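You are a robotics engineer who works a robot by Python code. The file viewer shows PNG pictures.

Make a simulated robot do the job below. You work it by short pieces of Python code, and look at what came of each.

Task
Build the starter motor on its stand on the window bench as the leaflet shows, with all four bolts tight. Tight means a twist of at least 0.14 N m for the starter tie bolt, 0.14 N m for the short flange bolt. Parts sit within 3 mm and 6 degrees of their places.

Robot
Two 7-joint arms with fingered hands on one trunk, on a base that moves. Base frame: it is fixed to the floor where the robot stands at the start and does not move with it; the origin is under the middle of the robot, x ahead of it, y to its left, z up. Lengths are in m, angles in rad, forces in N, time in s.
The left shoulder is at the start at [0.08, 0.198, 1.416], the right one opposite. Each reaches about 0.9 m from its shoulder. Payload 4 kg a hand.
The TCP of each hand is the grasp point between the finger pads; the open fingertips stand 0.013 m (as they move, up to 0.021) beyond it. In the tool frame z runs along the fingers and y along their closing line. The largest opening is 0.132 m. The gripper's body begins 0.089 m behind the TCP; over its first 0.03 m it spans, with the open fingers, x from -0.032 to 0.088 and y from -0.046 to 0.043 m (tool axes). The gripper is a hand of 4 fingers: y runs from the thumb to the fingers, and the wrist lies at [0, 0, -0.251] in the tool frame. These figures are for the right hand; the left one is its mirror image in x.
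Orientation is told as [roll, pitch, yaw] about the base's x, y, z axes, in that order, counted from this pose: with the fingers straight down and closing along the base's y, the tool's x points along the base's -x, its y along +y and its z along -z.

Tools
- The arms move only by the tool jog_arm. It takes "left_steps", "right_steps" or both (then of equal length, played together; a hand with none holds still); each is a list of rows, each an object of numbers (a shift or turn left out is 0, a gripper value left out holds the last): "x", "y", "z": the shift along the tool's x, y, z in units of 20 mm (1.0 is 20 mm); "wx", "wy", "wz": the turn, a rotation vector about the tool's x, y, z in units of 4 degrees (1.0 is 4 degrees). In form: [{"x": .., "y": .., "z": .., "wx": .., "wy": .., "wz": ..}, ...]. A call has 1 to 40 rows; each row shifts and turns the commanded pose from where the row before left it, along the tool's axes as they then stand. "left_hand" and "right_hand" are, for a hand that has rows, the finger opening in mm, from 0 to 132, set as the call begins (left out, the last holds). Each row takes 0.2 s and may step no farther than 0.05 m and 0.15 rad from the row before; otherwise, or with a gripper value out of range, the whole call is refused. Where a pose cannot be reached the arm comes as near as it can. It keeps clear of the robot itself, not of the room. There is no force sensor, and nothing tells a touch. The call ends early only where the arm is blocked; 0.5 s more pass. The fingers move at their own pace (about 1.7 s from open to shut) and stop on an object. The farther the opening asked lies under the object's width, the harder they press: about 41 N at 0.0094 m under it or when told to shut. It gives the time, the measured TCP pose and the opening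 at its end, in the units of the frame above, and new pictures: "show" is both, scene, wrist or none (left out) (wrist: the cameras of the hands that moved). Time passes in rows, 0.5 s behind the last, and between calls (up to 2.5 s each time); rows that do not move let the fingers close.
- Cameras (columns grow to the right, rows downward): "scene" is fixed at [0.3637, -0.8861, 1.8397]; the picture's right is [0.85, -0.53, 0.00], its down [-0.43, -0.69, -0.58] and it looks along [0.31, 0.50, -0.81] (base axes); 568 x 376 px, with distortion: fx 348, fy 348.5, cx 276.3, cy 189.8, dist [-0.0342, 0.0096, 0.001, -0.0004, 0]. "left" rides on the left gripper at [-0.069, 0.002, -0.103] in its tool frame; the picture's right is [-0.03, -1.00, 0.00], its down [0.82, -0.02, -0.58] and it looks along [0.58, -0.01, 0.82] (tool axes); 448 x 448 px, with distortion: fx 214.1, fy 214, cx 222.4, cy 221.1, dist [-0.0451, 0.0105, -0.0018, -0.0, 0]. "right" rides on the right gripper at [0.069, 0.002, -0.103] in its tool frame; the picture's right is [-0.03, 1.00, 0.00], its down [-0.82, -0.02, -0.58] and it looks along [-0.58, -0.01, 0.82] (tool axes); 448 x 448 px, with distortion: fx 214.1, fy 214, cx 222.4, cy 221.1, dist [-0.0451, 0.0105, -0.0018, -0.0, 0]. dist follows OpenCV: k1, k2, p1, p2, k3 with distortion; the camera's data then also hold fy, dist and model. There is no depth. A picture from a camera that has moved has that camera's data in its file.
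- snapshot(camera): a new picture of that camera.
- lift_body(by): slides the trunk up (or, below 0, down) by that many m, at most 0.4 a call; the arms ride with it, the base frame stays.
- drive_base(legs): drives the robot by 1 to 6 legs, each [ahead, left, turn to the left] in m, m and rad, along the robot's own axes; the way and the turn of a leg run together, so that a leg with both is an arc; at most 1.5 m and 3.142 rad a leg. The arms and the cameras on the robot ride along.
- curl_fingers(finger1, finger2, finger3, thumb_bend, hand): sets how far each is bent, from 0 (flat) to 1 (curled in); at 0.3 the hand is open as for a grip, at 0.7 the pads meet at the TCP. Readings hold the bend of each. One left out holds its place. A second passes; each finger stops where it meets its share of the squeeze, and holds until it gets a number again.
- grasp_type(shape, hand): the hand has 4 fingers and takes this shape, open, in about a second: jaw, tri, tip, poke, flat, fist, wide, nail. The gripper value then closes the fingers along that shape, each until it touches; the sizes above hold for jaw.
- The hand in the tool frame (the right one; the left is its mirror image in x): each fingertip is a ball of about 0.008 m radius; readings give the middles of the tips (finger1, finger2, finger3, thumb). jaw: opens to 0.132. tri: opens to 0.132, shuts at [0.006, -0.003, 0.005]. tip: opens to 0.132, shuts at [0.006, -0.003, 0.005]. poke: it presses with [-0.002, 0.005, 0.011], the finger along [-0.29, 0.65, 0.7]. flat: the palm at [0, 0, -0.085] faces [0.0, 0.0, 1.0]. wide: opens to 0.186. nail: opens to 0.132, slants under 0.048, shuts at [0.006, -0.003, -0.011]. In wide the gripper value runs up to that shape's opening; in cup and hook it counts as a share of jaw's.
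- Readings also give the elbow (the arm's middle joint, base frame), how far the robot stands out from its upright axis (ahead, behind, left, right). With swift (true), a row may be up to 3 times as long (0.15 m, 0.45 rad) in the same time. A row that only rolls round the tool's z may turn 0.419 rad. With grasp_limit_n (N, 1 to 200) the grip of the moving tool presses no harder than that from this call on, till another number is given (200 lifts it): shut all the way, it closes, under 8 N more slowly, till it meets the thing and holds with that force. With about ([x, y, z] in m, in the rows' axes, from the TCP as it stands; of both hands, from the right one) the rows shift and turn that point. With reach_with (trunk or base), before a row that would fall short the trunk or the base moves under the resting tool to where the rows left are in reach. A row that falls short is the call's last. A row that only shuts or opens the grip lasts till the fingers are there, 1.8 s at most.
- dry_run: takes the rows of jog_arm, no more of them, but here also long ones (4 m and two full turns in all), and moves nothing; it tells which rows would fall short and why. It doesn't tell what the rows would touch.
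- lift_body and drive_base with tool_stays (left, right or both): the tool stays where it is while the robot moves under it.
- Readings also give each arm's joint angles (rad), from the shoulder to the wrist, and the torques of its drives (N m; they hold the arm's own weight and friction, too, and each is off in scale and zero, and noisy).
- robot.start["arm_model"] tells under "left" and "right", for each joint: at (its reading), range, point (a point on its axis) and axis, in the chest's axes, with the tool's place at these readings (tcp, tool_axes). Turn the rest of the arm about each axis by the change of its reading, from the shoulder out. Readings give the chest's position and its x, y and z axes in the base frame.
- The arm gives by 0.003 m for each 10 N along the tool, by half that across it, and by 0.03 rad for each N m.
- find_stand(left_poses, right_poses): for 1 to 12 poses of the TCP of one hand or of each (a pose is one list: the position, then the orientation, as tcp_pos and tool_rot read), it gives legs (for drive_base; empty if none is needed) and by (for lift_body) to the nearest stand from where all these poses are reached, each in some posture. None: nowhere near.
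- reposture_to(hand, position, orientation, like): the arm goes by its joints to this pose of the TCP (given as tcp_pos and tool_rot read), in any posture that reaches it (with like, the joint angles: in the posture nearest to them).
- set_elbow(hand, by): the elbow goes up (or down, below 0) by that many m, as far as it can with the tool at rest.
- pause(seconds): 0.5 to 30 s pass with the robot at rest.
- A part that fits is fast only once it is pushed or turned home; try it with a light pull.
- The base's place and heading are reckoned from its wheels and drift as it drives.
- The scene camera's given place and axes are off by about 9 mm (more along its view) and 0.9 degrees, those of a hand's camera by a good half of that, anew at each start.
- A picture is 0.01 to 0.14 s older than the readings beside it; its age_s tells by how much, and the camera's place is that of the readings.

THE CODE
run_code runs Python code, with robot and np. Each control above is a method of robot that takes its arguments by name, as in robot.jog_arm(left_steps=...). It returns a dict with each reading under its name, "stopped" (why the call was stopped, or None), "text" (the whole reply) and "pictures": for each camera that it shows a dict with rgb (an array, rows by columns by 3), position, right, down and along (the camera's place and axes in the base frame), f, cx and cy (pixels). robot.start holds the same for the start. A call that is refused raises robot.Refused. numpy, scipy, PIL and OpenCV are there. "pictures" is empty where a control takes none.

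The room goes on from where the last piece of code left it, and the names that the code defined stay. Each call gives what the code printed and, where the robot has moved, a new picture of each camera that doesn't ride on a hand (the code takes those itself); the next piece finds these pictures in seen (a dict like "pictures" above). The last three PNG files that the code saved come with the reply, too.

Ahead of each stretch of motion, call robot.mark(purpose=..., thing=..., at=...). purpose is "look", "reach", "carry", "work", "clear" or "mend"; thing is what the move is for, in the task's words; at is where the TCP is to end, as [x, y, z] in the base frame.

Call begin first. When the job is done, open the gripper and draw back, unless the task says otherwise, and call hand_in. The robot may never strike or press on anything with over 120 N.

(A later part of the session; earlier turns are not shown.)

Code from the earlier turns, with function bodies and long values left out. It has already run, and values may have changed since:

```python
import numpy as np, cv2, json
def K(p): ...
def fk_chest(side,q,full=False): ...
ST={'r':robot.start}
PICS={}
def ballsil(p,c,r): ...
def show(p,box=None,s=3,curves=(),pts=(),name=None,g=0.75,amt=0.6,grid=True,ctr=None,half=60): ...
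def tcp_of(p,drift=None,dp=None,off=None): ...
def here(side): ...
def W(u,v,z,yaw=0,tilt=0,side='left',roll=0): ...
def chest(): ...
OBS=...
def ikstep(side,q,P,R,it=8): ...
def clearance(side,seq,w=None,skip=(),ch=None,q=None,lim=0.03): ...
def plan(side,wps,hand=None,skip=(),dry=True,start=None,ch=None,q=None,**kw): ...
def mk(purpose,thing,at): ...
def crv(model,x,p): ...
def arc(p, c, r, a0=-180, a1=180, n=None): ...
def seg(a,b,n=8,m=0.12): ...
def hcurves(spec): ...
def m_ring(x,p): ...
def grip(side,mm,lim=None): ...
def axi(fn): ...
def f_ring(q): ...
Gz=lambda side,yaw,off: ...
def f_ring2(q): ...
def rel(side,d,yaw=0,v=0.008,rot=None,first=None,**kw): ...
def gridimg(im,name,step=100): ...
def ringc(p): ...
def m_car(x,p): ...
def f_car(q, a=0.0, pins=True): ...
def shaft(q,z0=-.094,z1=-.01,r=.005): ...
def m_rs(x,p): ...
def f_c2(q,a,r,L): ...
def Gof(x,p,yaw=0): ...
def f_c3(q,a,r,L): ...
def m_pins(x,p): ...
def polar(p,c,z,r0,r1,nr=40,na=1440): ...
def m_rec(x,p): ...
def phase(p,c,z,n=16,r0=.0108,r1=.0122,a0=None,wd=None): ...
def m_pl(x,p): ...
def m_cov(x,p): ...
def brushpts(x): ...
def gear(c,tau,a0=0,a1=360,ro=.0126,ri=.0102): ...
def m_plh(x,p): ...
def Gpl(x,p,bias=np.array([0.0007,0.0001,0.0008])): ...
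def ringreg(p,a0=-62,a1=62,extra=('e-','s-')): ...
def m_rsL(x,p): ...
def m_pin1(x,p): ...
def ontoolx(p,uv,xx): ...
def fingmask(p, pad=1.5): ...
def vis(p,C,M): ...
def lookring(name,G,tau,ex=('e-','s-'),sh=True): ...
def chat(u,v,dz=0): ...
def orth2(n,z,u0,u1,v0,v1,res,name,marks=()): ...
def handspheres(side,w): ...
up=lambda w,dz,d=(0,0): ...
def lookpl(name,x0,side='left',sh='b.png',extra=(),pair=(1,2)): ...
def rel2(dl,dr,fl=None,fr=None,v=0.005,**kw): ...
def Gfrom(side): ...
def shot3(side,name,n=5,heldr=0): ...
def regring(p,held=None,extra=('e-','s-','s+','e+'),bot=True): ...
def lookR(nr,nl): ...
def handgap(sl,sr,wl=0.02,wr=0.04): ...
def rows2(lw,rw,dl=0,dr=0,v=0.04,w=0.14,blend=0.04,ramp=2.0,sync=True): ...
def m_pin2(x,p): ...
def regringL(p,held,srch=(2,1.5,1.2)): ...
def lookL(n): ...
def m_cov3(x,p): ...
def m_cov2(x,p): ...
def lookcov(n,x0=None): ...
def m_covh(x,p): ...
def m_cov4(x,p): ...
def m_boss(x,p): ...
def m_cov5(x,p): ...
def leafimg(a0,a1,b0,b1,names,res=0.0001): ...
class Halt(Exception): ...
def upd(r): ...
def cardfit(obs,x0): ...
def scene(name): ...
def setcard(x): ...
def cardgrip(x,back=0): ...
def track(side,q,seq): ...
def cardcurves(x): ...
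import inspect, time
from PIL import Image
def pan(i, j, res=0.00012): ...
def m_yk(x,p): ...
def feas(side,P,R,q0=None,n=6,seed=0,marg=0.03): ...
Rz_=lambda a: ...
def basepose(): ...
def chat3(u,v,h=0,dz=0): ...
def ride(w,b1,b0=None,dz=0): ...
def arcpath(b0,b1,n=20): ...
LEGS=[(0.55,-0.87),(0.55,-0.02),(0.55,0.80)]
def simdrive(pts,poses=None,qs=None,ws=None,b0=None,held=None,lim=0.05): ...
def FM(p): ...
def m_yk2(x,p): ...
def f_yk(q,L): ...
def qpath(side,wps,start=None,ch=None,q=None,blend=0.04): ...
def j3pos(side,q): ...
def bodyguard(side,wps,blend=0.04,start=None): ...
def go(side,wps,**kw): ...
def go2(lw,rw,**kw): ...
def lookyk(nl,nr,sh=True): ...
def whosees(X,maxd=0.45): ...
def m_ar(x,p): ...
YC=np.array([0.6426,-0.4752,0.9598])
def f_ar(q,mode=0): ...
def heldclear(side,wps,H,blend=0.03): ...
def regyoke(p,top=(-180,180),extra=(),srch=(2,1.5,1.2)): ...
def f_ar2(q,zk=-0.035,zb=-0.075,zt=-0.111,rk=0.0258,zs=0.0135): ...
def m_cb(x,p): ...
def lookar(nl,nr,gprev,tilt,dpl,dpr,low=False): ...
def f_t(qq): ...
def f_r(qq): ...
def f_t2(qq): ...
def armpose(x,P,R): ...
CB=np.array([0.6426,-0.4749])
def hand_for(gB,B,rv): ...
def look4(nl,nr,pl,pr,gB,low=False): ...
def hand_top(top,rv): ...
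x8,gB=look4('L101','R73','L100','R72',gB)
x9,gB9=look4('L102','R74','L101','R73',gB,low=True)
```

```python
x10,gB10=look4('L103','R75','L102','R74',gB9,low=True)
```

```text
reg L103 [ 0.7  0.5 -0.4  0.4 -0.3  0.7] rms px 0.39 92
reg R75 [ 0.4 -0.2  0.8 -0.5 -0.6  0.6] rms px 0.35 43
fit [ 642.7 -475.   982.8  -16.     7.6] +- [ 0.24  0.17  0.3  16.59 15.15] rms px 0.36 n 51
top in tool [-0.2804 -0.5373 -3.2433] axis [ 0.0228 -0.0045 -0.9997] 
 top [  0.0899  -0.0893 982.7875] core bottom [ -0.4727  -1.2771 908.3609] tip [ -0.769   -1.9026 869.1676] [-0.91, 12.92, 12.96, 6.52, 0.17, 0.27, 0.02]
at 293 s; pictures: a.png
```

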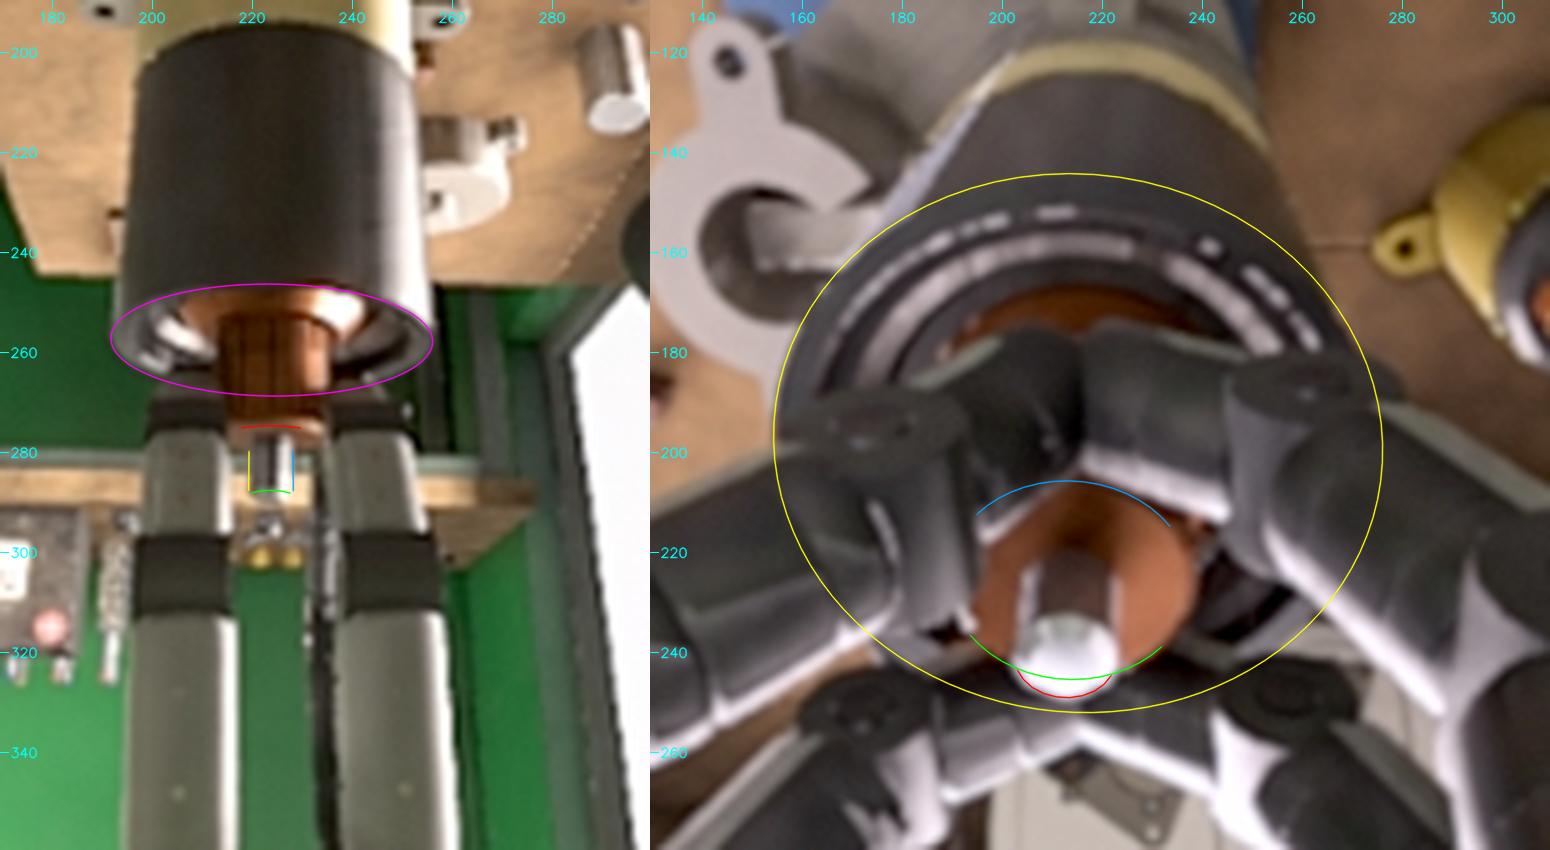

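```python
mk('clear','armature',[0.62,-0.60,1.03])
grip('right',46)
x11,_=look4('L104','R76','L103','R75',gB10,low=True)
PL=np.array([0.915,-0.02,0.768])
print(*whosees(PL,0.5),sep='\n')
```

```text
right tips [[0.0176, 0.0312, 0.0048], [-0.018, 0.0301, 0.0052], [-0.0184, -0.0312, 0.0055], [0.0184, -0.0311, 0.0053]] bend [0.56, 0.57, 0.56, 0.55] grip 0.0475 t 294.1
reg L104 [ 0.6  0.6 -0.3  0.5 -0.2  0.7] rms px 0.39 91
reg R76 [ 0.   0.1  0.5 -0.3 -0.2  0.2] rms px 0.36 43
fit [ 642.8 -474.8  981.5  -12.2  -14.1] +- [ 0.25  0.2   0.33 18.13 17.27] rms px 0.44 n 47
top in tool [-1.1496 -0.2445 -3.5754] axis [ 0.0455 -0.0072 -0.9989] 
 top [  0.2465   0.1318 981.4828] core bottom [  1.2985  -0.7747 907.0576] tip [  1.8524  -1.252  867.865 ] [-0.35, 11.09, 11.63, 6.13, 0.03, 0.05, 0.06]
('A3', [368.0, 147.0], np.float64(0.32), [0.74, -0.2, 0.97], 0)
('L4', [209.0, 334.0], np.float64(0.41), [0.55, -0.01, 0.95], 0)
('L32', [49.0, 354.0], np.float64(0.4), [0.63, -0.27, 0.89], 255)
('L33', [36.0, 372.0], np.float64(0.39), [0.63, -0.27, 0.87], 255)
('L34', [39.0, 370.0], np.float64(0.39), [0.63, -0.27, 0.87], 255)
('L36', [38.0, 370.0], np.float64(0.39), [0.63, -0.27, 0.87], 255)
('L37', [38.0, 371.0], np.float64(0.39), [0.63, -0.27, 0.87], 255)
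('L38', [39.0, 371.0], np.float64(0.39), [0.63, -0.27, 0.87], 255)
('L39', [56.0, 376.0], np.float64(0.38), [0.63, -0.25, 0.87], 255)
('L40', [55.0, 376.0], np.float64(0.38), [0.63, -0.25, 0.87], 255)
('L41', [58.0, 374.0], np.float64(0.38), [0.63, -0.25, 0.87], 255)
('L42', [59.0, 367.0], np.float64(0.38), [0.62, -0.25, 0.88], 255)
('L43', [70.0, 353.0], np.float64(0.39), [0.63, -0.25, 0.9], 255)
('L53', [347.0, 362.0], np.float64(0.48), [0.72, 0.4, 0.85], 255)
('L54', [352.0, 370.0], np.float64(0.47), [0.72, 0.4, 0.84], 255)
('L55', [348.0, 359.0], np.float64(0.48), [0.71, 0.4, 0.86], 255)
('L84', [230.0, 275.0], np.float64(0.48), [0.55, -0.07, 1.09], 0)
at 294 s; pictures: scene, a.png
```

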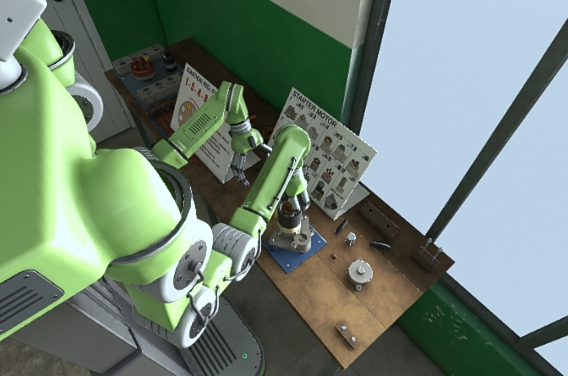

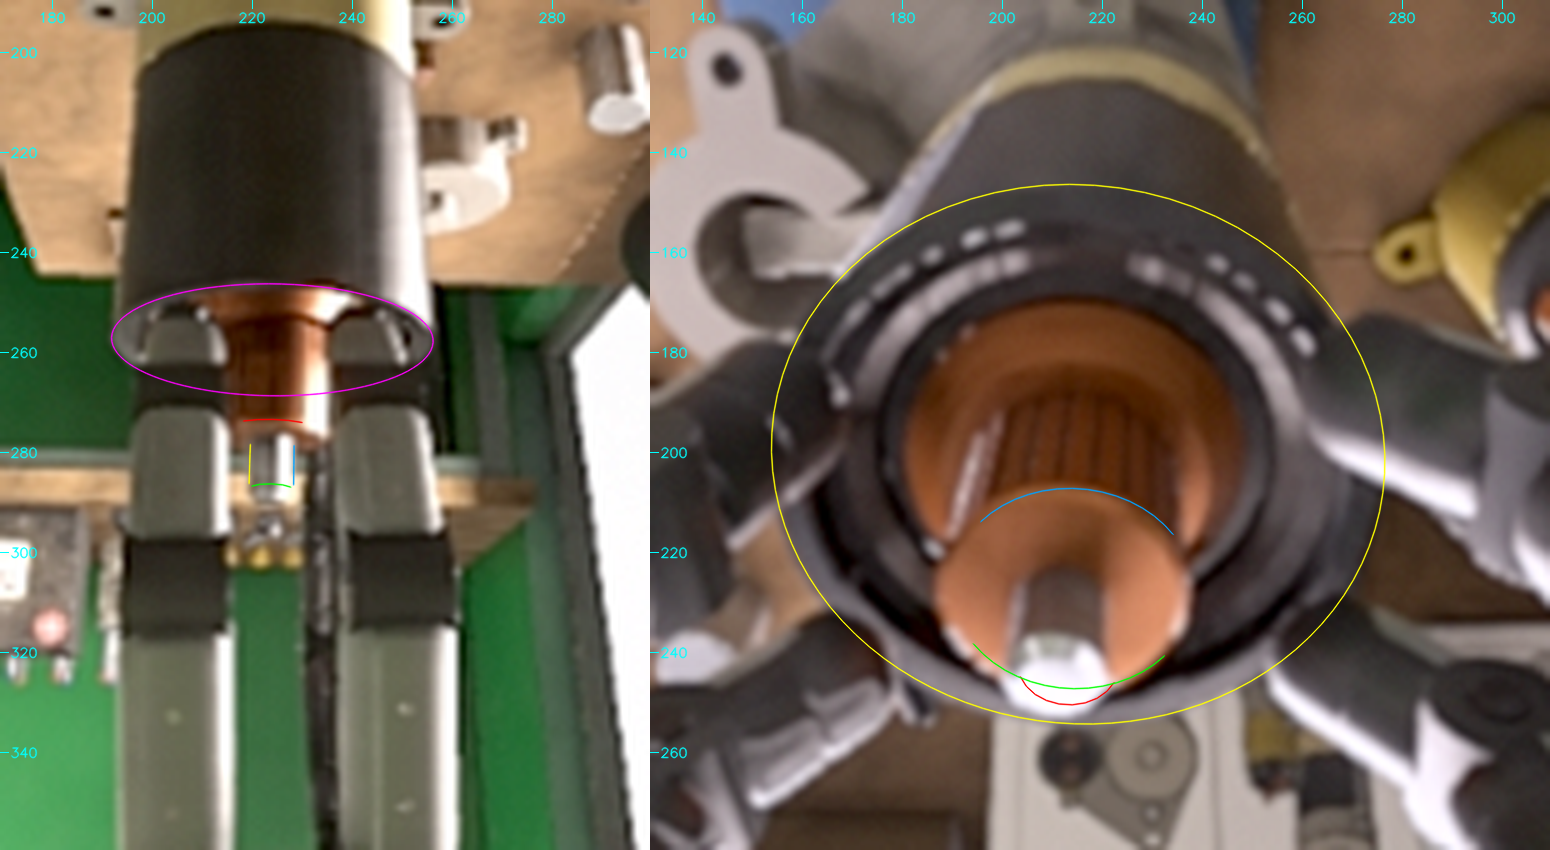

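```python
print(*whosees(PL,0.8),sep='\n')
ims=[show(PICS['A3'],ctr=PL,half=45,s=10),show(PICS['L55'],ctr=PL,half=45,s=10)]
Image.fromarray(np.hstack(ims)).save('a.png')
orth2('A3',0.766,0.84,0.99,-0.13,0.08,0.0002,'b.png')
```

```text
('A3', [368.0, 147.0], np.float64(0.32), [0.74, -0.2, 0.97], 0)
('L2', [305.0, 282.0], np.float64(0.51), [0.55, -0.21, 1.06], 0)
('R0', [318.0, 324.0], np.float64(0.78), [0.24, -0.22, 1.12], 0)
('L3', [235.0, 298.0], np.float64(0.52), [0.49, -0.07, 1.06], 0)
('L4', [209.0, 334.0], np.float64(0.41), [0.55, -0.01, 0.95], 0)
('R15', [234.0, 373.0], np.float64(0.67), [0.93, -0.65, 0.98], 0)
('R16', [235.0, 386.0], np.float64(0.66), [0.93, -0.66, 0.96], 0)
('R17', [235.0, 386.0], np.float64(0.66), [0.93, -0.66, 0.96], 0)
('R18', [234.0, 368.0], np.float64(0.68), [0.93, -0.65, 1.0], 0)
('L32', [49.0, 354.0], np.float64(0.4), [0.63, -0.27, 0.89], 255)
('R24', [198.0, 367.0], np.float64(0.76), [0.64, -0.68, 1.03], 0)
('L33', [36.0, 372.0], np.float64(0.39), [0.63, -0.27, 0.87], 255)
('L34', [39.0, 370.0], np.float64(0.39), [0.63, -0.27, 0.87], 255)
('R25', [198.0, 367.0], np.float64(0.76), [0.64, -0.68, 1.03], 0)
('L36', [38.0, 370.0], np.float64(0.39), [0.63, -0.27, 0.87], 255)
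('L37', [38.0, 371.0], np.float64(0.39), [0.63, -0.27, 0.87], 255)
('L38', [39.0, 371.0], np.float64(0.39), [0.63, -0.27, 0.87], 255)
('L39', [56.0, 376.0], np.float64(0.38), [0.63, -0.25, 0.87], 255)
('L40', [55.0, 376.0], np.float64(0.38), [0.63, -0.25, 0.87], 255)
('L41', [58.0, 374.0], np.float64(0.38), [0.63, -0.25, 0.87], 255)
('L42', [59.0, 367.0], np.float64(0.38), [0.62, -0.25, 0.88], 255)
('L43', [70.0, 353.0], np.float64(0.39), [0.63, -0.25, 0.9], 255)
('R26', [198.0, 367.0], np.float64(0.76), [0.64, -0.68, 1.03], 0)
('L47', [434.0, 304.0], np.float64(0.61), [0.59, -0.48, 1.0], 255)
('R27', [198.0, 367.0], np.float64(0.76), [0.64, -0.68, 1.03], 0)
('L48', [437.0, 328.0], np.float64(0.61), [0.58, -0.48, 0.98], 255)
('R28', [198.0, 367.0], np.float64(0.76), [0.64, -0.68, 1.03], 0)
('L52', [329.0, 328.0], np.float64(0.6), [0.56, 0.4, 1.02], 0)
('R29', [211.0, 323.0], np.float64(0.54), [0.45, 0.02, 1.03], 0)
('L53', [347.0, 362.0], np.float64(0.48), [0.72, 0.4, 0.85], 255)
('R30', [142.0, 417.0], np.float64(0.52), [0.45, 0.19, 0.87], 0)
('L54', [352.0, 370.0], np.float64(0.47), [0.72, 0.4, 0.84], 255)
('R31', [141.0, 426.0], np.float64(0.52), [0.45, 0.19, 0.85], 0)
('L55', [348.0, 359.0], np.float64(0.48), [0.71, 0.4, 0.86], 255)
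('R32', [144.0, 413.0], np.float64(0.52), [0.45, 0.19, 0.87], 0)
('R33', [225.0, 371.0], np.float64(0.77), [0.49, -0.61, 1.03], 0)
('R34', [245.0, 370.0], np.float64(0.68), [0.58, -0.56, 1.0], 0)
('R35', [244.0, 375.0], np.float64(0.67), [0.58, -0.56, 0.98], 0)
('R36', [245.0, 375.0], np.float64(0.67), [0.58, -0.56, 0.98], 0)
('R37', [245.0, 376.0], np.float64(0.67), [0.58, -0.56, 0.98], 0)
('R38', [245.0, 376.0], np.float64(0.67), [0.58, -0.56, 0.98], 0)
('R39', [245.0, 376.0], np.float64(0.67), [0.58, -0.56, 0.98], 0)
('R40', [186.0, 371.0], np.float64(0.78), [0.6, -0.68, 1.02], 0)
('R41', [186.0, 371.0], np.float64(0.78), [0.6, -0.68, 1.02], 0)
('R42', [186.0, 370.0], np.float64(0.78), [0.6, -0.68, 1.02], 0)
('R43', [186.0, 371.0], np.float64(0.78), [0.6, -0.68, 1.02], 0)
('R44', [186.0, 371.0], np.float64(0.78), [0.6, -0.68, 1.02], 0)
('R45', [186.0, 371.0], np.float64(0.78), [0.6, -0.68, 1.02], 0)
('R46', [105.0, 303.0], np.float64(0.52), [0.56, -0.3, 1.02], 255)
('R47', [124.0, 315.0], np.float64(0.54), [0.57, -0.35, 1.02], 255)
('L76', [220.0, 335.0], np.float64(0.51), [0.51, 0.2, 1.0], 0)
('L77', [220.0, 335.0], np.float64(0.51), [0.51, 0.2, 1.0], 0)
('L78', [220.0, 335.0], np.float64(0.51), [0.51, 0.2, 1.0], 0)
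('R52', [76.0, 262.0], np.float64(0.52), [0.61, -0.36, 1.02], 255)
('L80', [25.0, 282.0], np.float64(0.61), [0.68, 0.46, 1.05], 255)
('R53', [93.0, 284.0], np.float64(0.6), [0.42, -0.23, 1.02], 255)
('L83', [85.0, 293.0], np.float64(0.63), [0.67, 0.46, 1.08], 255)
('L84', [230.0, 275.0], np.float64(0.48), [0.55, -0.07, 1.09], 0)
('L85', [267.0, 278.0], np.float64(0.5), [0.54, -0.14, 1.09], 0)
('L86', [432.0, 278.0], np.float64(0.63), [0.58, -0.48, 1.05], 255)
('L87', [435.0, 283.0], np.float64(0.62), [0.58, -0.47, 1.04], 255)
('L88', [435.0, 283.0], np.float64(0.62), [0.58, -0.47, 1.04], 255)
('R67', [401.0, 240.0], np.float64(0.7), [0.56, -0.47, 1.18], 255)
('R68', [413.0, 244.0], np.float64(0.68), [0.54, -0.47, 1.11], 255)
('R69', [413.0, 244.0], np.float64(0.68), [0.54, -0.47, 1.11], 255)
('R72', [436.0, 276.0], np.float64(0.65), [0.6, -0.47, 1.13], 0)
at 294 s; pictures: a.png, b.png
```

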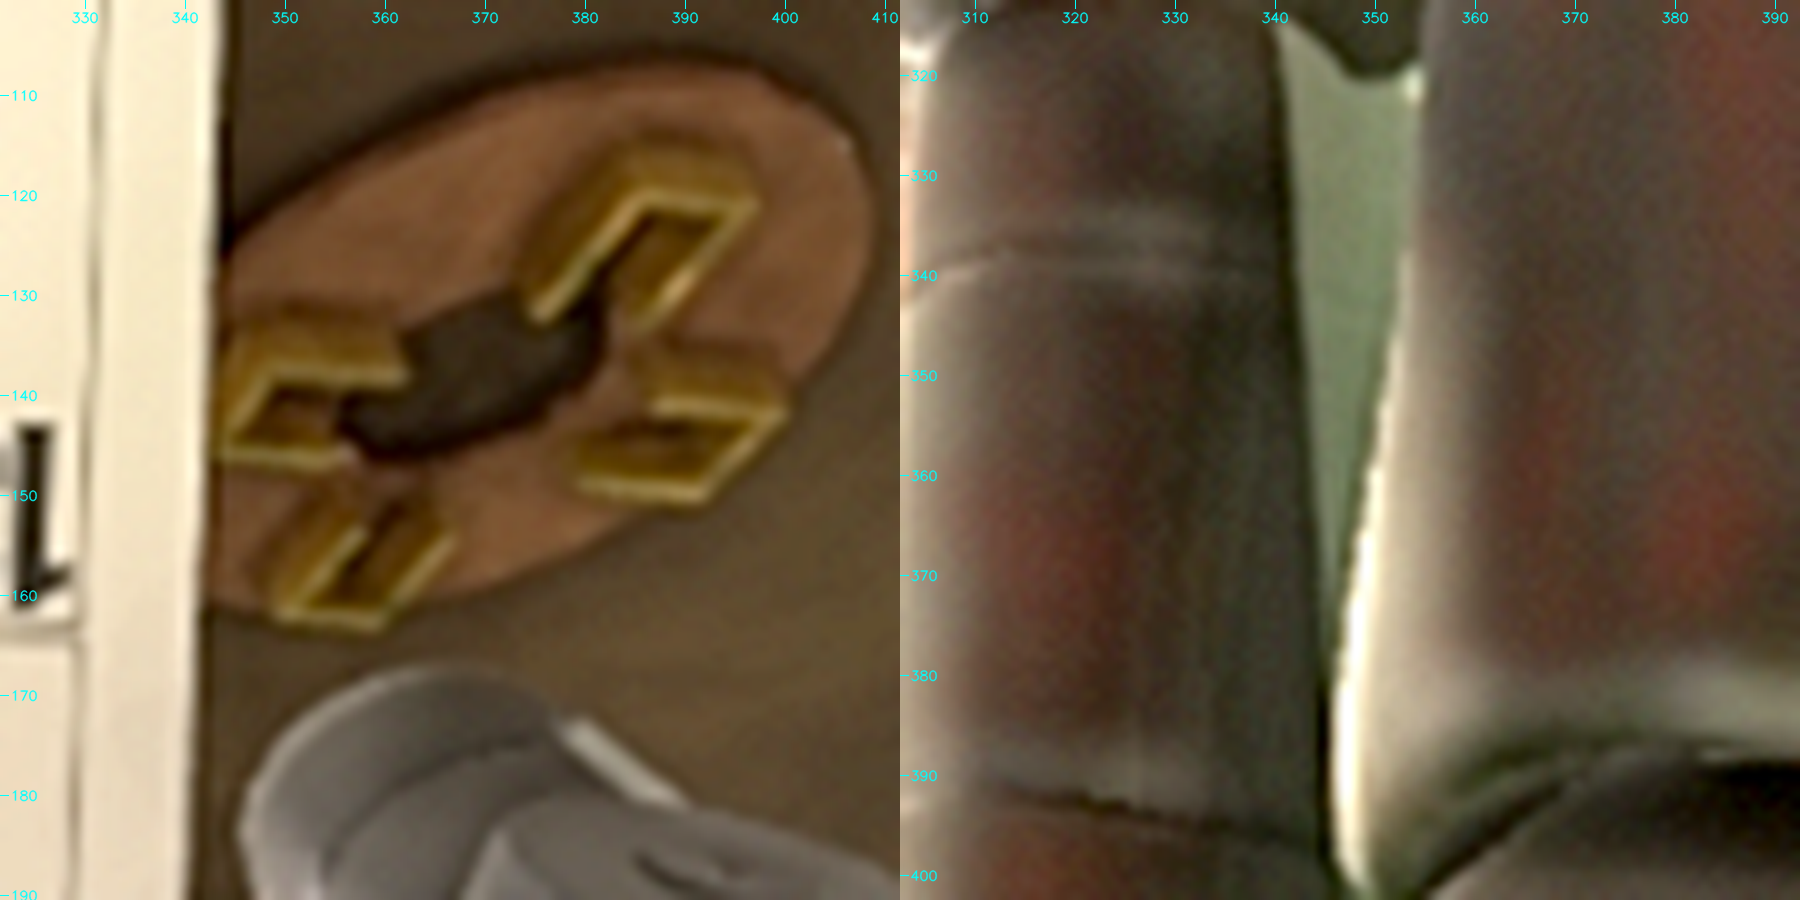

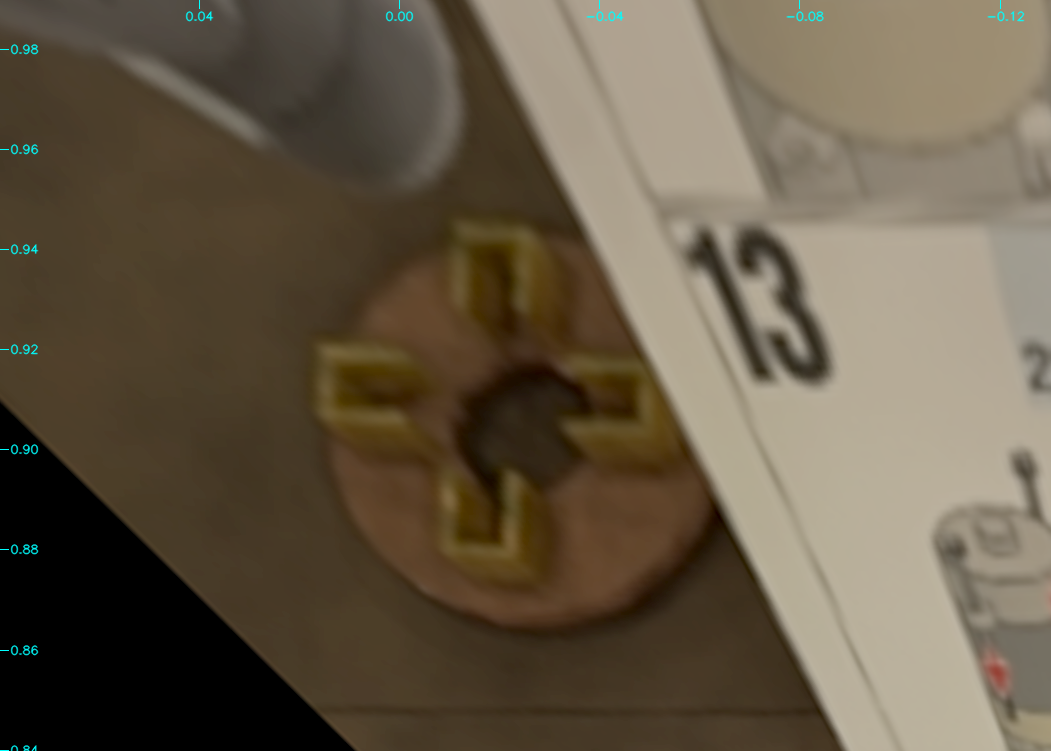

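```python
def holder(k,yaw,ri,ro,w,z,t=0.0):
    a=yaw+k*np.pi/2; Z=Rz_(a); P=np.array([[ri,w,z],[ro,w,z],[ro,-w,z],[ri,-w,z]])@Z.T
    return [seg(P[i],P[i+1],6) for i in range(3)]
def m_pt(x,p):
    u,v,yaw,zp,zh,ri,ro,w,R_=x; c=np.array([u,v,0]); C=[arc(p,[u,v,zp],R_,-20,160,30)]
    for k in range(4): C+=[s+c for s in holder(k,yaw,ri,ro,w,zh)]
    return C
x0=np.array([0.9035,-0.0255,0.05,0.766,0.776,0.015,0.032,0.0075,0.038])
show(PICS['A3'],ctr=[0.904,-0.025,0.77],half=45,s=10,curves=crv(m_pt,x0,PICS['A3']),name='a.png')
OBS['motor']=('cyl',YC[0],YC[1],0.039,0.963); OBS['comm']=('cyl',YC[0],YC[1],0.014,0.997)
tgp=W(0.9035,-0.0255,0.7793,yaw=-87)
qn=np.array([0.3,0.5,0.1,0.9,2.5,1.8,-0.6])
res=[]
for h in (0,-15,-25,-35,-45):
  for u in (0.27,0.30,0.33,0.36,0.38):
    for v in (-0.42,-0.38,-0.34,-0.30):
        b=np.array([u,v,np.radians(h)]); dl=min(np.linalg.norm(np.maximum(np.abs(Rz_(-b[2])[:2,:2]@(np.array(L)-b[:2]))-0.195,0))-0.10 for L in LEGS)
        if dl<0.03: continue
        ch=chat3(*b); Sh=ch[0]+ch[1]@[0.079,0.198,0]; d=np.linalg.norm(Sh-tgp[0]-[0,0,0.251])
        if d>0.635: continue
        q0=qn.copy(); q0[0]=np.arctan2(tgp[0][1]-Sh[1],tgp[0][0]-Sh[0])-b[2]
        q,e=ikstep('left',q0,ch[1].T@(tgp[0]-ch[0]),ch[1].T@tgp[1],it=40)
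        bb,q,e=clearance('left',[tgp],0.03,('bench',),ch,q,lim=0.2)
        print(h,u,v,'leg',round(dl,3),'d',round(d,3),'dAX',round(np.linalg.norm(Sh[:2]-YC[:2]),3),round(e,4),q.round(2),{k:v_[0] for k,v_ in bb.items() if v_[0]<0.06})
```

```text
8   0.51 -0.02  0.79  2.7   1.52 -0.75] {('hand', 'leaflet'): 0.028, ('arm', 'leaflet'): 0.032, ('arm', 'card'): -0.007}
-25 0.3 -0.3 leg 0.064 d 0.611 dAX 0.37 0.0 [ 0.72  0.43  0.01  0.87  2.68  1.56 -0.69] {('hand', 'leaflet'): 0.028, ('arm', 'leaflet'): 0.032, ('arm', 'card'): -0.014}
-25 0.33 -0.42 leg 0.129 d 0.627 dAX 0.252 0.0 [ 0.98  0.56 -0.04  0.73  2.71  1.48 -0.92] {('hand', 'leaflet'): 0.028, ('arm', 'leaflet'): 0.032, ('arm', 'card'): 0.002}
-25 0.33 -0.38 leg 0.124 d 0.612 dAX 0.285 0.0 [ 0.9   0.44  0.02  0.86  2.68  1.56 -0.87] {('hand', 'leaflet'): 0.028, ('arm', 'leaflet'): 0.032, ('arm', 'card'): -0.01}
-25 0.33 -0.34 leg 0.088 d 0.6 dAX 0.32 0.0 [ 0.82  0.35  0.05  0.95  2.66  1.61 -0.81] {('hand', 'leaflet'): 0.028, ('arm', 'leaflet'): 0.032, ('arm', 'card'): -0.018}
-25 0.33 -0.3 leg 0.052 d 0.59 dAX 0.356 0.0 [ 0.74  0.29  0.07  1.01  2.65  1.64 -0.74] {('hand', 'leaflet'): 0.028, ('arm', 'leaflet'): 0.032, ('arm', 'card'): -0.023}
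-25 0.36 -0.42 leg 0.113 d 0.607 dAX 0.236 0.0 [ 1.01  0.4   0.04  0.89  2.67  1.58 -0.99] {('hand', 'leaflet'): 0.028, ('arm', 'leaflet'): 0.032, ('arm', 'card'): -0.008}
-25 0.36 -0.38 leg 0.112 d 0.592 dAX 0.271 0.0 [ 0.94  0.3   0.07  0.99  2.65  1.63 -0.94] {('hand', 'leaflet'): 0.028, ('arm', 'leaflet'): 0.032, ('arm', 'card'): -0.017}
-25 0.36 -0.34 leg 0.075 d 0.579 dAX 0.307 0.0 [ 0.85  0.22  0.1   1.07  2.64  1.67 -0.87] {('hand', 'leaflet'): 0.028, ('arm', 'leaflet'): 0.032, ('arm', 'card'): -0.024}
-25 0.36 -0.3 leg 0.039 d 0.569 dAX 0.344 0.0 [ 0.76  0.16  0.11  1.13  2.63  1.69 -0.79] {('hand', 'leaflet'): 0.028, ('arm', 'leaflet'): 0.032, ('arm', 'card'): -0.029}
-25 0.38 -0.42 leg 0.105 d 0.595 dAX 0.226 0.0 [ 1.04  0.32  0.07  0.97  2.66  1.62 -1.03] {('hand', 'leaflet'): 0.028, ('arm', 'leaflet'): 0.032, ('arm', 'card'): -0.012}
-25 0.38 -0.38 leg 0.103 d 0.58 dAX 0.262 0.0 [ 0.96  0.22  0.1   1.07  2.64  1.67 -0.97] {('hand', 'leaflet'): 0.028, ('arm', 'leaflet'): 0.032, ('arm', 'card'): -0.02}
-25 0.38 -0.34 leg 0.067 d 0.566 dAX 0.3 0.0 [ 0.87  0.14  0.12  1.15  2.62  1.7  -0.9 ] {('hand', 'leaflet'): 0.028, ('arm', 'leaflet'): 0.032, ('arm', 'card'): -0.026}
-25 0.38 -0.3 leg 0.031 d 0.556 dAX 0.337 0.0001 [ 0.78  0.09  0.14  1.2   2.62  1.72 -0.81] {('hand', 'leaflet'): 0.028, ('arm', 'leaflet'): 0.032, ('arm', 'card'): -0.031}
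-35 0.27 -0.34 leg 0.128 d 0.634 dAX 0.314 0.0 [ 1.03  0.64 -0.08  0.65  2.73  1.43 -0.77] {('hand', 'leaflet'): 0.028, ('arm', 'leaflet'): 0.032, ('arm', 'card'): 0.005}
-35 0.27 -0.3 leg 0.095 d 0.623 dAX 0.347 0.0 [ 0.95  0.53 -0.03  0.77  2.7   1.5  -0.72] {('hand', 'leaflet'): 0.028, ('arm', 'leaflet'): 0.032, ('arm', 'card'): -0.006}
-35 0.3 -0.38 leg 0.143 d 0.628 dAX 0.264 0.0 [ 1.13  0.57 -0.04  0.72  2.71  1.48 -0.89] {('hand', 'leaflet'): 0.028, ('arm', 'leaflet'): 0.032, ('arm', 'card'): 0.002}
-35 0.3 -0.34 leg 0.111 d 0.614 dAX 0.297 0.0 [ 1.05  0.45  0.01  0.85  2.68  1.55 -0.85] {('hand', 'leaflet'): 0.028, ('arm', 'leaflet'): 0.032, ('arm', 'card'): -0.01}
-35 0.3 -0.3 leg 0.078 d 0.602 dAX 0.332 0.0 [ 0.97  0.36  0.04  0.93  2.67  1.6  -0.79] {('hand', 'leaflet'): 0.028, ('arm', 'leaflet'): 0.032, ('arm', 'card'): -0.017}
-35 0.33 -0.42 leg 0.148 d 0.625 dAX 0.214 0.0 [ 1.23  0.54 -0.02  0.74  2.71  1.49 -1.  ] {('hand', 'leaflet'): 0.028, ('arm', 'leaflet'): 0.032, ('arm', 'card'): 0.004}
-35 0.33 -0.38 leg 0.126 d 0.608 dAX 0.248 0.0 [ 1.16  0.4   0.03  0.88  2.68  1.58 -0.96] {('hand', 'leaflet'): 0.028, ('arm', 'leaflet'): 0.032, ('arm', 'card'): -0.009}
-35 0.33 -0.34 leg 0.093 d 0.593 dAX 0.283 0.0 [ 1.08  0.31  0.07  0.98  2.65  1.63 -0.91] {('hand', 'leaflet'): 0.028, ('arm', 'leaflet'): 0.032, ('arm', 'card'): -0.017}
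-35 0.33 -0.3 leg 0.061 d 0.581 dAX 0.319 0.0 [ 1.    0.23  0.09  1.06  2.64  1.66 -0.84] {('hand', 'leaflet'): 0.028, ('arm', 'leaflet'): 0.032, ('arm', 'card'): -0.024}
-35 0.36 -0.42 leg 0.128 d 0.606 dAX 0.198 0.0 [ 1.27  0.39  0.04  0.89  2.67  1.58 -1.08] {('hand', 'leaflet'): 0.028, ('arm', 'leaflet'): 0.032, ('arm', 'card'): -0.004}
-35 0.36 -0.38 leg 0.109 d 0.589 dAX 0.233 0.0 [ 1.2   0.28  0.08  1.01  2.65  1.64 -1.03] {('hand', 'leaflet'): 0.028, ('arm', 'leaflet'): 0.032, ('arm', 'card'): -0.014}
-35 0.36 -0.34 leg 0.076 d 0.574 dAX 0.27 0.0 [ 1.12  0.19  0.11  1.1   2.63  1.68 -0.96] {('hand', 'leaflet'): 0.028, ('arm', 'leaflet'): 0.032, ('arm', 'card'): -0.022}
-35 0.36 -0.3 leg 0.043 d 0.562 dAX 0.308 0.0 [ 1.03  0.12  0.13  1.17  2.62  1.71 -0.88] {('hand', 'leaflet'): 0.028, ('arm', 'leaflet'): 0.032, ('arm', 'card'): -0.028}
-35 0.38 -0.42 leg 0.116 d 0.595 dAX 0.189 0.0 [ 1.3   0.31  0.07  0.97  2.66  1.62 -1.12] {('hand', 'leaflet'): 0.028, ('arm', 'leaflet'): 0.032, ('arm', 'card'): -0.007}
-35 0.38 -0.38 leg 0.097 d 0.577 dAX 0.226 0.0 [ 1.22  0.2   0.11  1.08  2.64  1.67 -1.07] {('hand', 'leaflet'): 0.028, ('arm', 'leaflet'): 0.032, ('arm', 'card'): -0.016}
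-35 0.38 -0.34 leg 0.065 d 0.562 dAX 0.264 0.0 [ 1.14  0.12  0.14  1.17  2.62  1.71 -1.  ] {('hand', 'leaflet'): 0.028, ('arm', 'leaflet'): 0.032, ('arm', 'card'): -0.024}
-35 0.38 -0.3 leg 0.032 d 0.549 dAX 0.302 0.0001 [ 1.05  0.05  0.15  1.24  2.61  1.73 -0.91] {('hand', 'leaflet'): 0.028, ('arm', 'leaflet'): 0.032, ('arm', 'card'): -0.029}
-45 0.27 -0.34 leg 0.129 d 0.634 dAX 0.277 0.0 [ 1.28  0.63 -0.07  0.65  2.73  1.43 -0.85] {('hand', 'leaflet'): 0.028, ('arm', 'leaflet'): 0.032, ('arm', 'card'): 0.006}
-45 0.27 -0.3 leg 0.101 d 0.62 dAX 0.31 0.0 [ 1.2   0.5  -0.02  0.79  2.7   1.52 -0.81] {('hand', 'leaflet'): 0.028, ('arm', 'leaflet'): 0.032, ('arm', 'card'): -0.006}
-45 0.3 -0.38 leg 0.136 d 0.63 dAX 0.227 0.0 [ 1.38  0.59 -0.05  0.69  2.72  1.46 -0.96] {('hand', 'leaflet'): 0.028, ('arm', 'leaflet'): 0.032, ('arm', 'card'): 0.007}
-45 0.3 -0.34 leg 0.108 d 0.614 dAX 0.26 0.0 [ 1.31  0.45  0.01  0.84  2.69  1.55 -0.93] {('hand', 'leaflet'): 0.028, ('arm', 'leaflet'): 0.032, ('arm', 'card'): -0.007}
-45 0.3 -0.3 leg 0.08 d 0.6 dAX 0.294 0.0 [ 1.23  0.35  0.05  0.94  2.66  1.61 -0.87] {('hand', 'leaflet'): 0.028, ('arm', 'leaflet'): 0.032, ('arm', 'card'): -0.016}
-45 0.33 -0.42 leg 0.143 d 0.63 dAX 0.177 0.0001 [ 1.48  0.59 -0.04  0.69  2.72  1.46 -1.07] {('hand', 'leaflet'): 0.028, ('arm', 'leaflet'): 0.032, ('arm', 'card'): 0.012}
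-45 0.33 -0.38 leg 0.115 d 0.611 dAX 0.21 0.0 [ 1.42  0.43  0.03  0.86  2.68  1.56 -1.04] {('hand', 'leaflet'): 0.028, ('arm', 'leaflet'): 0.032, ('arm', 'card'): -0.003}
-45 0.33 -0.34 leg 0.087 d 0.594 dAX 0.245 0.0 [ 1.34  0.31  0.07  0.98  2.66  1.62 -0.99] {('hand', 'leaflet'): 0.028, ('arm', 'leaflet'): 0.032, ('arm', 'card'): -0.014}
-45 0.33 -0.3 leg 0.059 d 0.58 dAX 0.281 0.0 [ 1.26  0.22  0.1   1.07  2.64  1.67 -0.93] {('hand', 'leaflet'): 0.028, ('arm', 'leaflet'): 0.032, ('arm', 'card'): -0.021}
-45 0.36 -0.42 leg 0.122 d 0.613 dAX 0.16 0.0001 [ 1.53  0.44  0.03  0.84  2.68  1.55 -1.14] {('hand', 'leaflet'): 0.028, ('arm', 'leaflet'): 0.032, ('arm', 'card'): 0.004}
-45 0.36 -0.38 leg 0.094 d 0.593 dAX 0.196 0.0 [ 1.46  0.3   0.08  0.98  2.65  1.63 -1.11] {('hand', 'leaflet'): 0.028, ('arm', 'leaflet'): 0.032, ('arm', 'card'): -0.008}
-45 0.36 -0.34 leg 0.066 d 0.576 dAX 0.233 0.0 [ 1.38  0.2   0.11  1.09  2.63  1.67 -1.05] {('hand', 'leaflet'): 0.028, ('arm', 'leaflet'): 0.032, ('arm', 'card'): -0.017}
-45 0.36 -0.3 leg 0.037 d 0.561 dAX 0.27 0.0 [ 1.3   0.11  0.14  1.17  2.62  1.71 -0.98] {('hand', 'leaflet'): 0.028, ('arm', 'leaflet'): 0.032, ('arm', 'card'): -0.024}
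-45 0.38 -0.42 leg 0.108 d 0.602 dAX 0.151 0.0001 [ 1.56  0.36  0.06  0.92  2.67  1.6  -1.19] {('hand', 'leaflet'): 0.028, ('arm', 'leaflet'): 0.032, ('arm', 'card'): 0.002}
-45 0.38 -0.38 leg 0.08 d 0.582 dAX 0.188 0.0001 [ 1.49  0.23  0.11  1.05  2.64  1.66 -1.15] {('hand', 'leaflet'): 0.028, ('arm', 'leaflet'): 0.032, ('arm', 'card'): -0.009}
-45 0.38 -0.34 leg 0.051 d 0.565 dAX 0.226 0.0001 [ 1.41  0.13  0.14  1.15  2.62  1.7  -1.09] {('hand', 'leaflet'): 0.028, ('arm', 'leaflet'): 0.032, ('arm', 'card'): -0.018}
at 294 s; pictures: a.png
```

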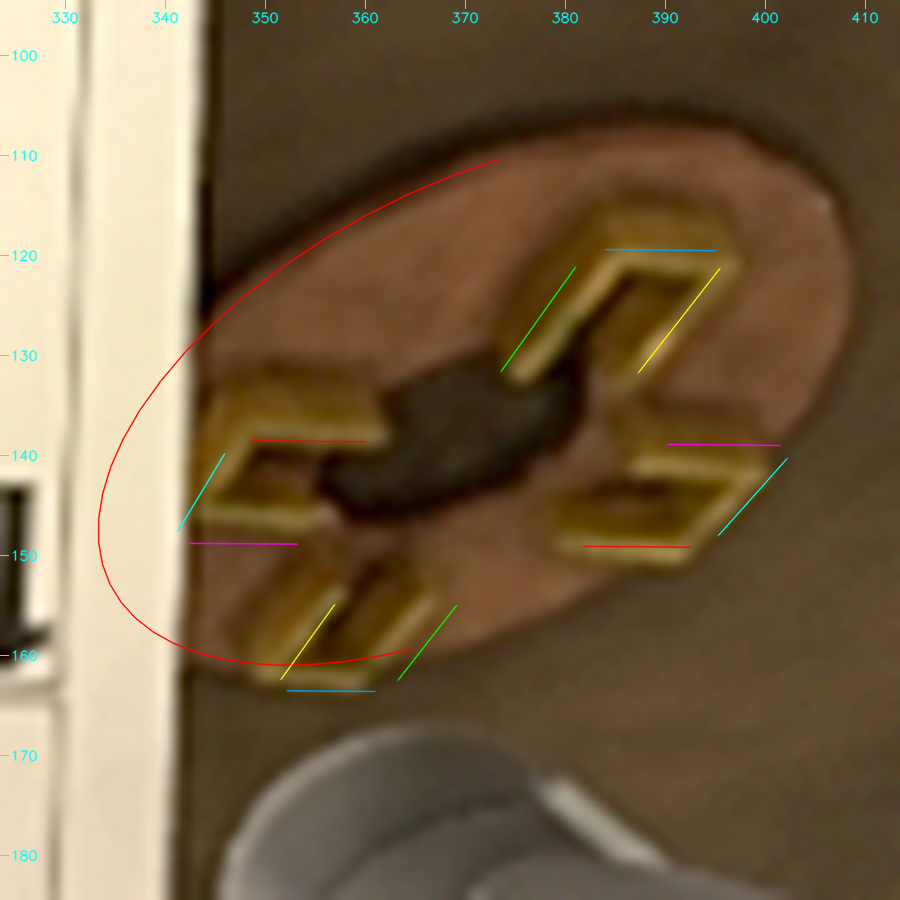

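```python
S=scene('S5')
def armpts(side,q,ch):
    return fk_chest(side,q,True)[2]@ch[1].T+ch[0]
p=PICS['L91']; qr=PICS['R61']['q']; P,R=tcp_of(PICS['R61']); Pc,Rcq,pts,_=fk_chest('right',qr,True); CRr=R@Rcq.T; Cc=P-CRr@Pc; pts=pts@CRr.T+Cc; print(pts)
cs=[]
for t in np.linspace(0,1,6): cs.append(ballsil(p,pts[4]+(pts[5]-pts[4])*t,0.04))
cs+=[ballsil(p,pts[3],0.06),ballsil(p,pts[6],0.04)]
show(p,box=(60,300,380,448),s=4,curves=cs,name='a.png')
ch=chest(); cs=[]
for s in ('left','right'):
    pts=armpts(s,np.array(ST['r'][s+'_joint angles']),ch)
    for t in np.linspace(0,1,4): cs.append(ballsil(S,pts[4]+(pts[5]-pts[4])*t,0.04))
    cs.append(ballsil(S,pts[3],0.06))
show(S,box=(130,60,360,300),s=4,curves=cs,name='b.png')
```

```text
[[ 0.3952 -0.6508  1.5235]
 [ 0.395  -0.651   1.4234]
 [ 0.4732 -0.654   1.2747]
 [ 0.603  -0.6591  1.1624]
 [ 0.7039 -0.6628  1.1372]
 [ 0.91   -0.6705  1.1596]
 [ 0.91   -0.6707  1.0896]]
a.png L91 box (60, 300, 380, 448) s 4
b.png S5 box (130, 60, 360, 300) s 4
at 294 s; pictures: a.png, b.png
```

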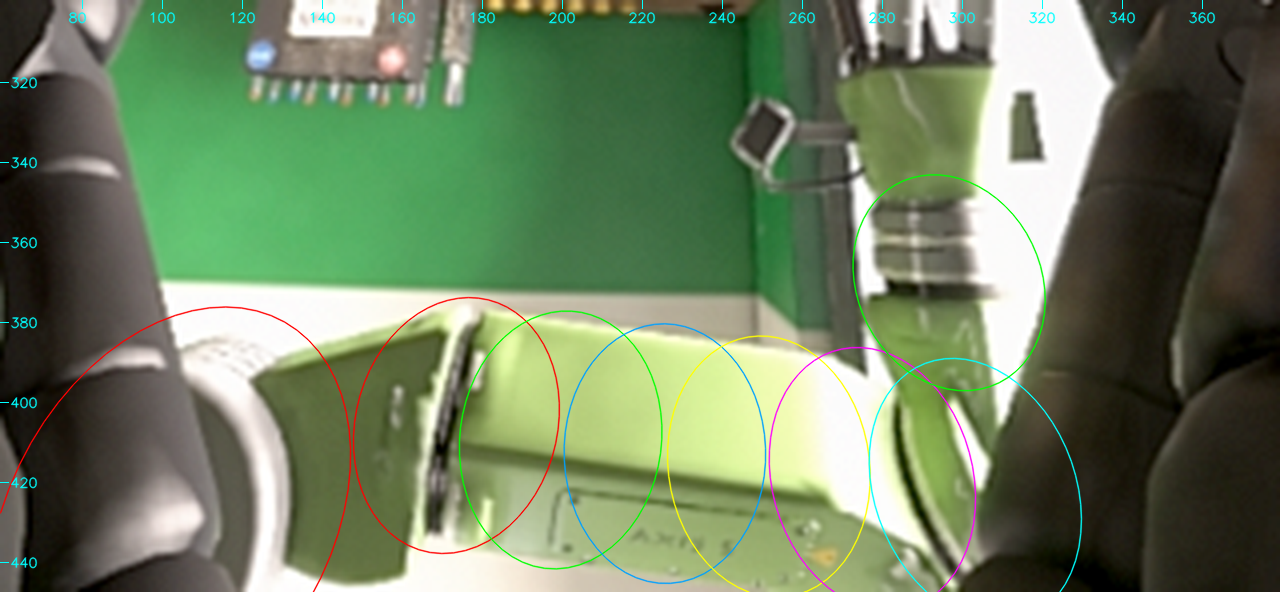

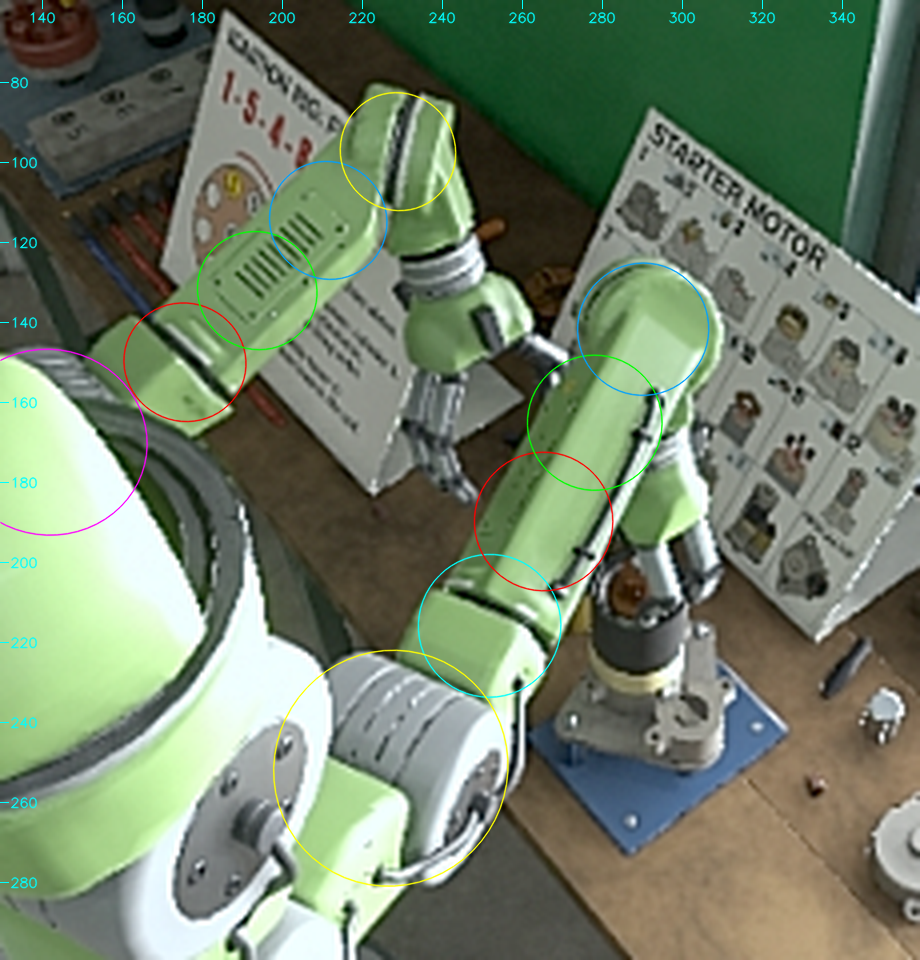

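```python
src=inspect.getsource(clearance).replace("np.r_[pts[a]+(pts[b]-pts[a])*t,.06] for a,b in ((2,3),(3,4),(4,5)) for t in np.linspace(0,1,5)","np.r_[pts[a]+(pts[b]-pts[a])*t,rr] for a,b,rr in ((2,3,.058),(3,4,.05),(4,5,.045)) for t in np.linspace(0,1,9)")
exec(src,globals())
cc=cardcurves([0.592,-0.126,0.762,0,0,0.017])
Image.fromarray(np.hstack([show(PICS['L85'],s=2,curves=cc),show(PICS['R54'],s=2,curves=cc)])).save('a.png')
hr=here('right')
rw=[up(hr,0.055),W(0.615,-0.58,1.03,yaw=40,tilt=8,side='right'),W(0.60,-0.69,0.99,yaw=90,tilt=25,side='right')]
qr=plan('right',rw,hand=90,blend=0.02); print(min(j3pos('right',q)[0] for q in qpath('right',rw)))
bD=np.array([0.372,-0.415,0])
simdrive([bD],{'right':rw[-1]},{'right':qr},{'right':0.09})
st=ride(here('left'),bD); print(st[0],ride(rw[-1],bD)[0])
lw=[W(0.855,-0.17,1.02,yaw=-88,tilt=8),W(0.895,-0.035,1.0,yaw=-87),W(0.9035,-0.0255,0.90,yaw=-87),W(0.9035,-0.0255,0.83,yaw=-87)]
ql=plan('left',lw,hand=34,start=st,ch=chat3(*bD))
ql=plan('left',[tgp],hand=34,start=lw[-1],ch=chat3(*bD),q=ql,skip=('bench',))
```

```text
right 15 rows; every row is in reach | close: {('hand', 'motor'): (0.017, 0), ('hand', 'comm'): (0.023, 9)} of 28 | ik 0.0002 [ 0.4  -0.57  1.48  0.78  2.69  2.34 -1.18]
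-0.0331801118705294
drive clear: {('left', 'card'): (0.049, 14), ('left', 'leaflet'): (0.039, 19)} of 20
[ 0.8274 -0.2848  0.9901] [ 0.7945 -0.6489  0.99  ]
left 13 rows;  | close: {('hand', 'leaflet'): (0.024, 22)} of 43 | ik 0.0002 [ 0.4   0.33  0.39  0.68  2.64  1.67 -0.85]
left 4 rows;  | close: {('arm', 'card'): (0.021, 5), ('hand', 'leaflet'): (0.028, 5)} of 6 | ik 0.0003 [ 0.4   0.51  0.16  0.52  2.74  1.41 -0.75]
at 294 s; pictures: scene, a.png
```

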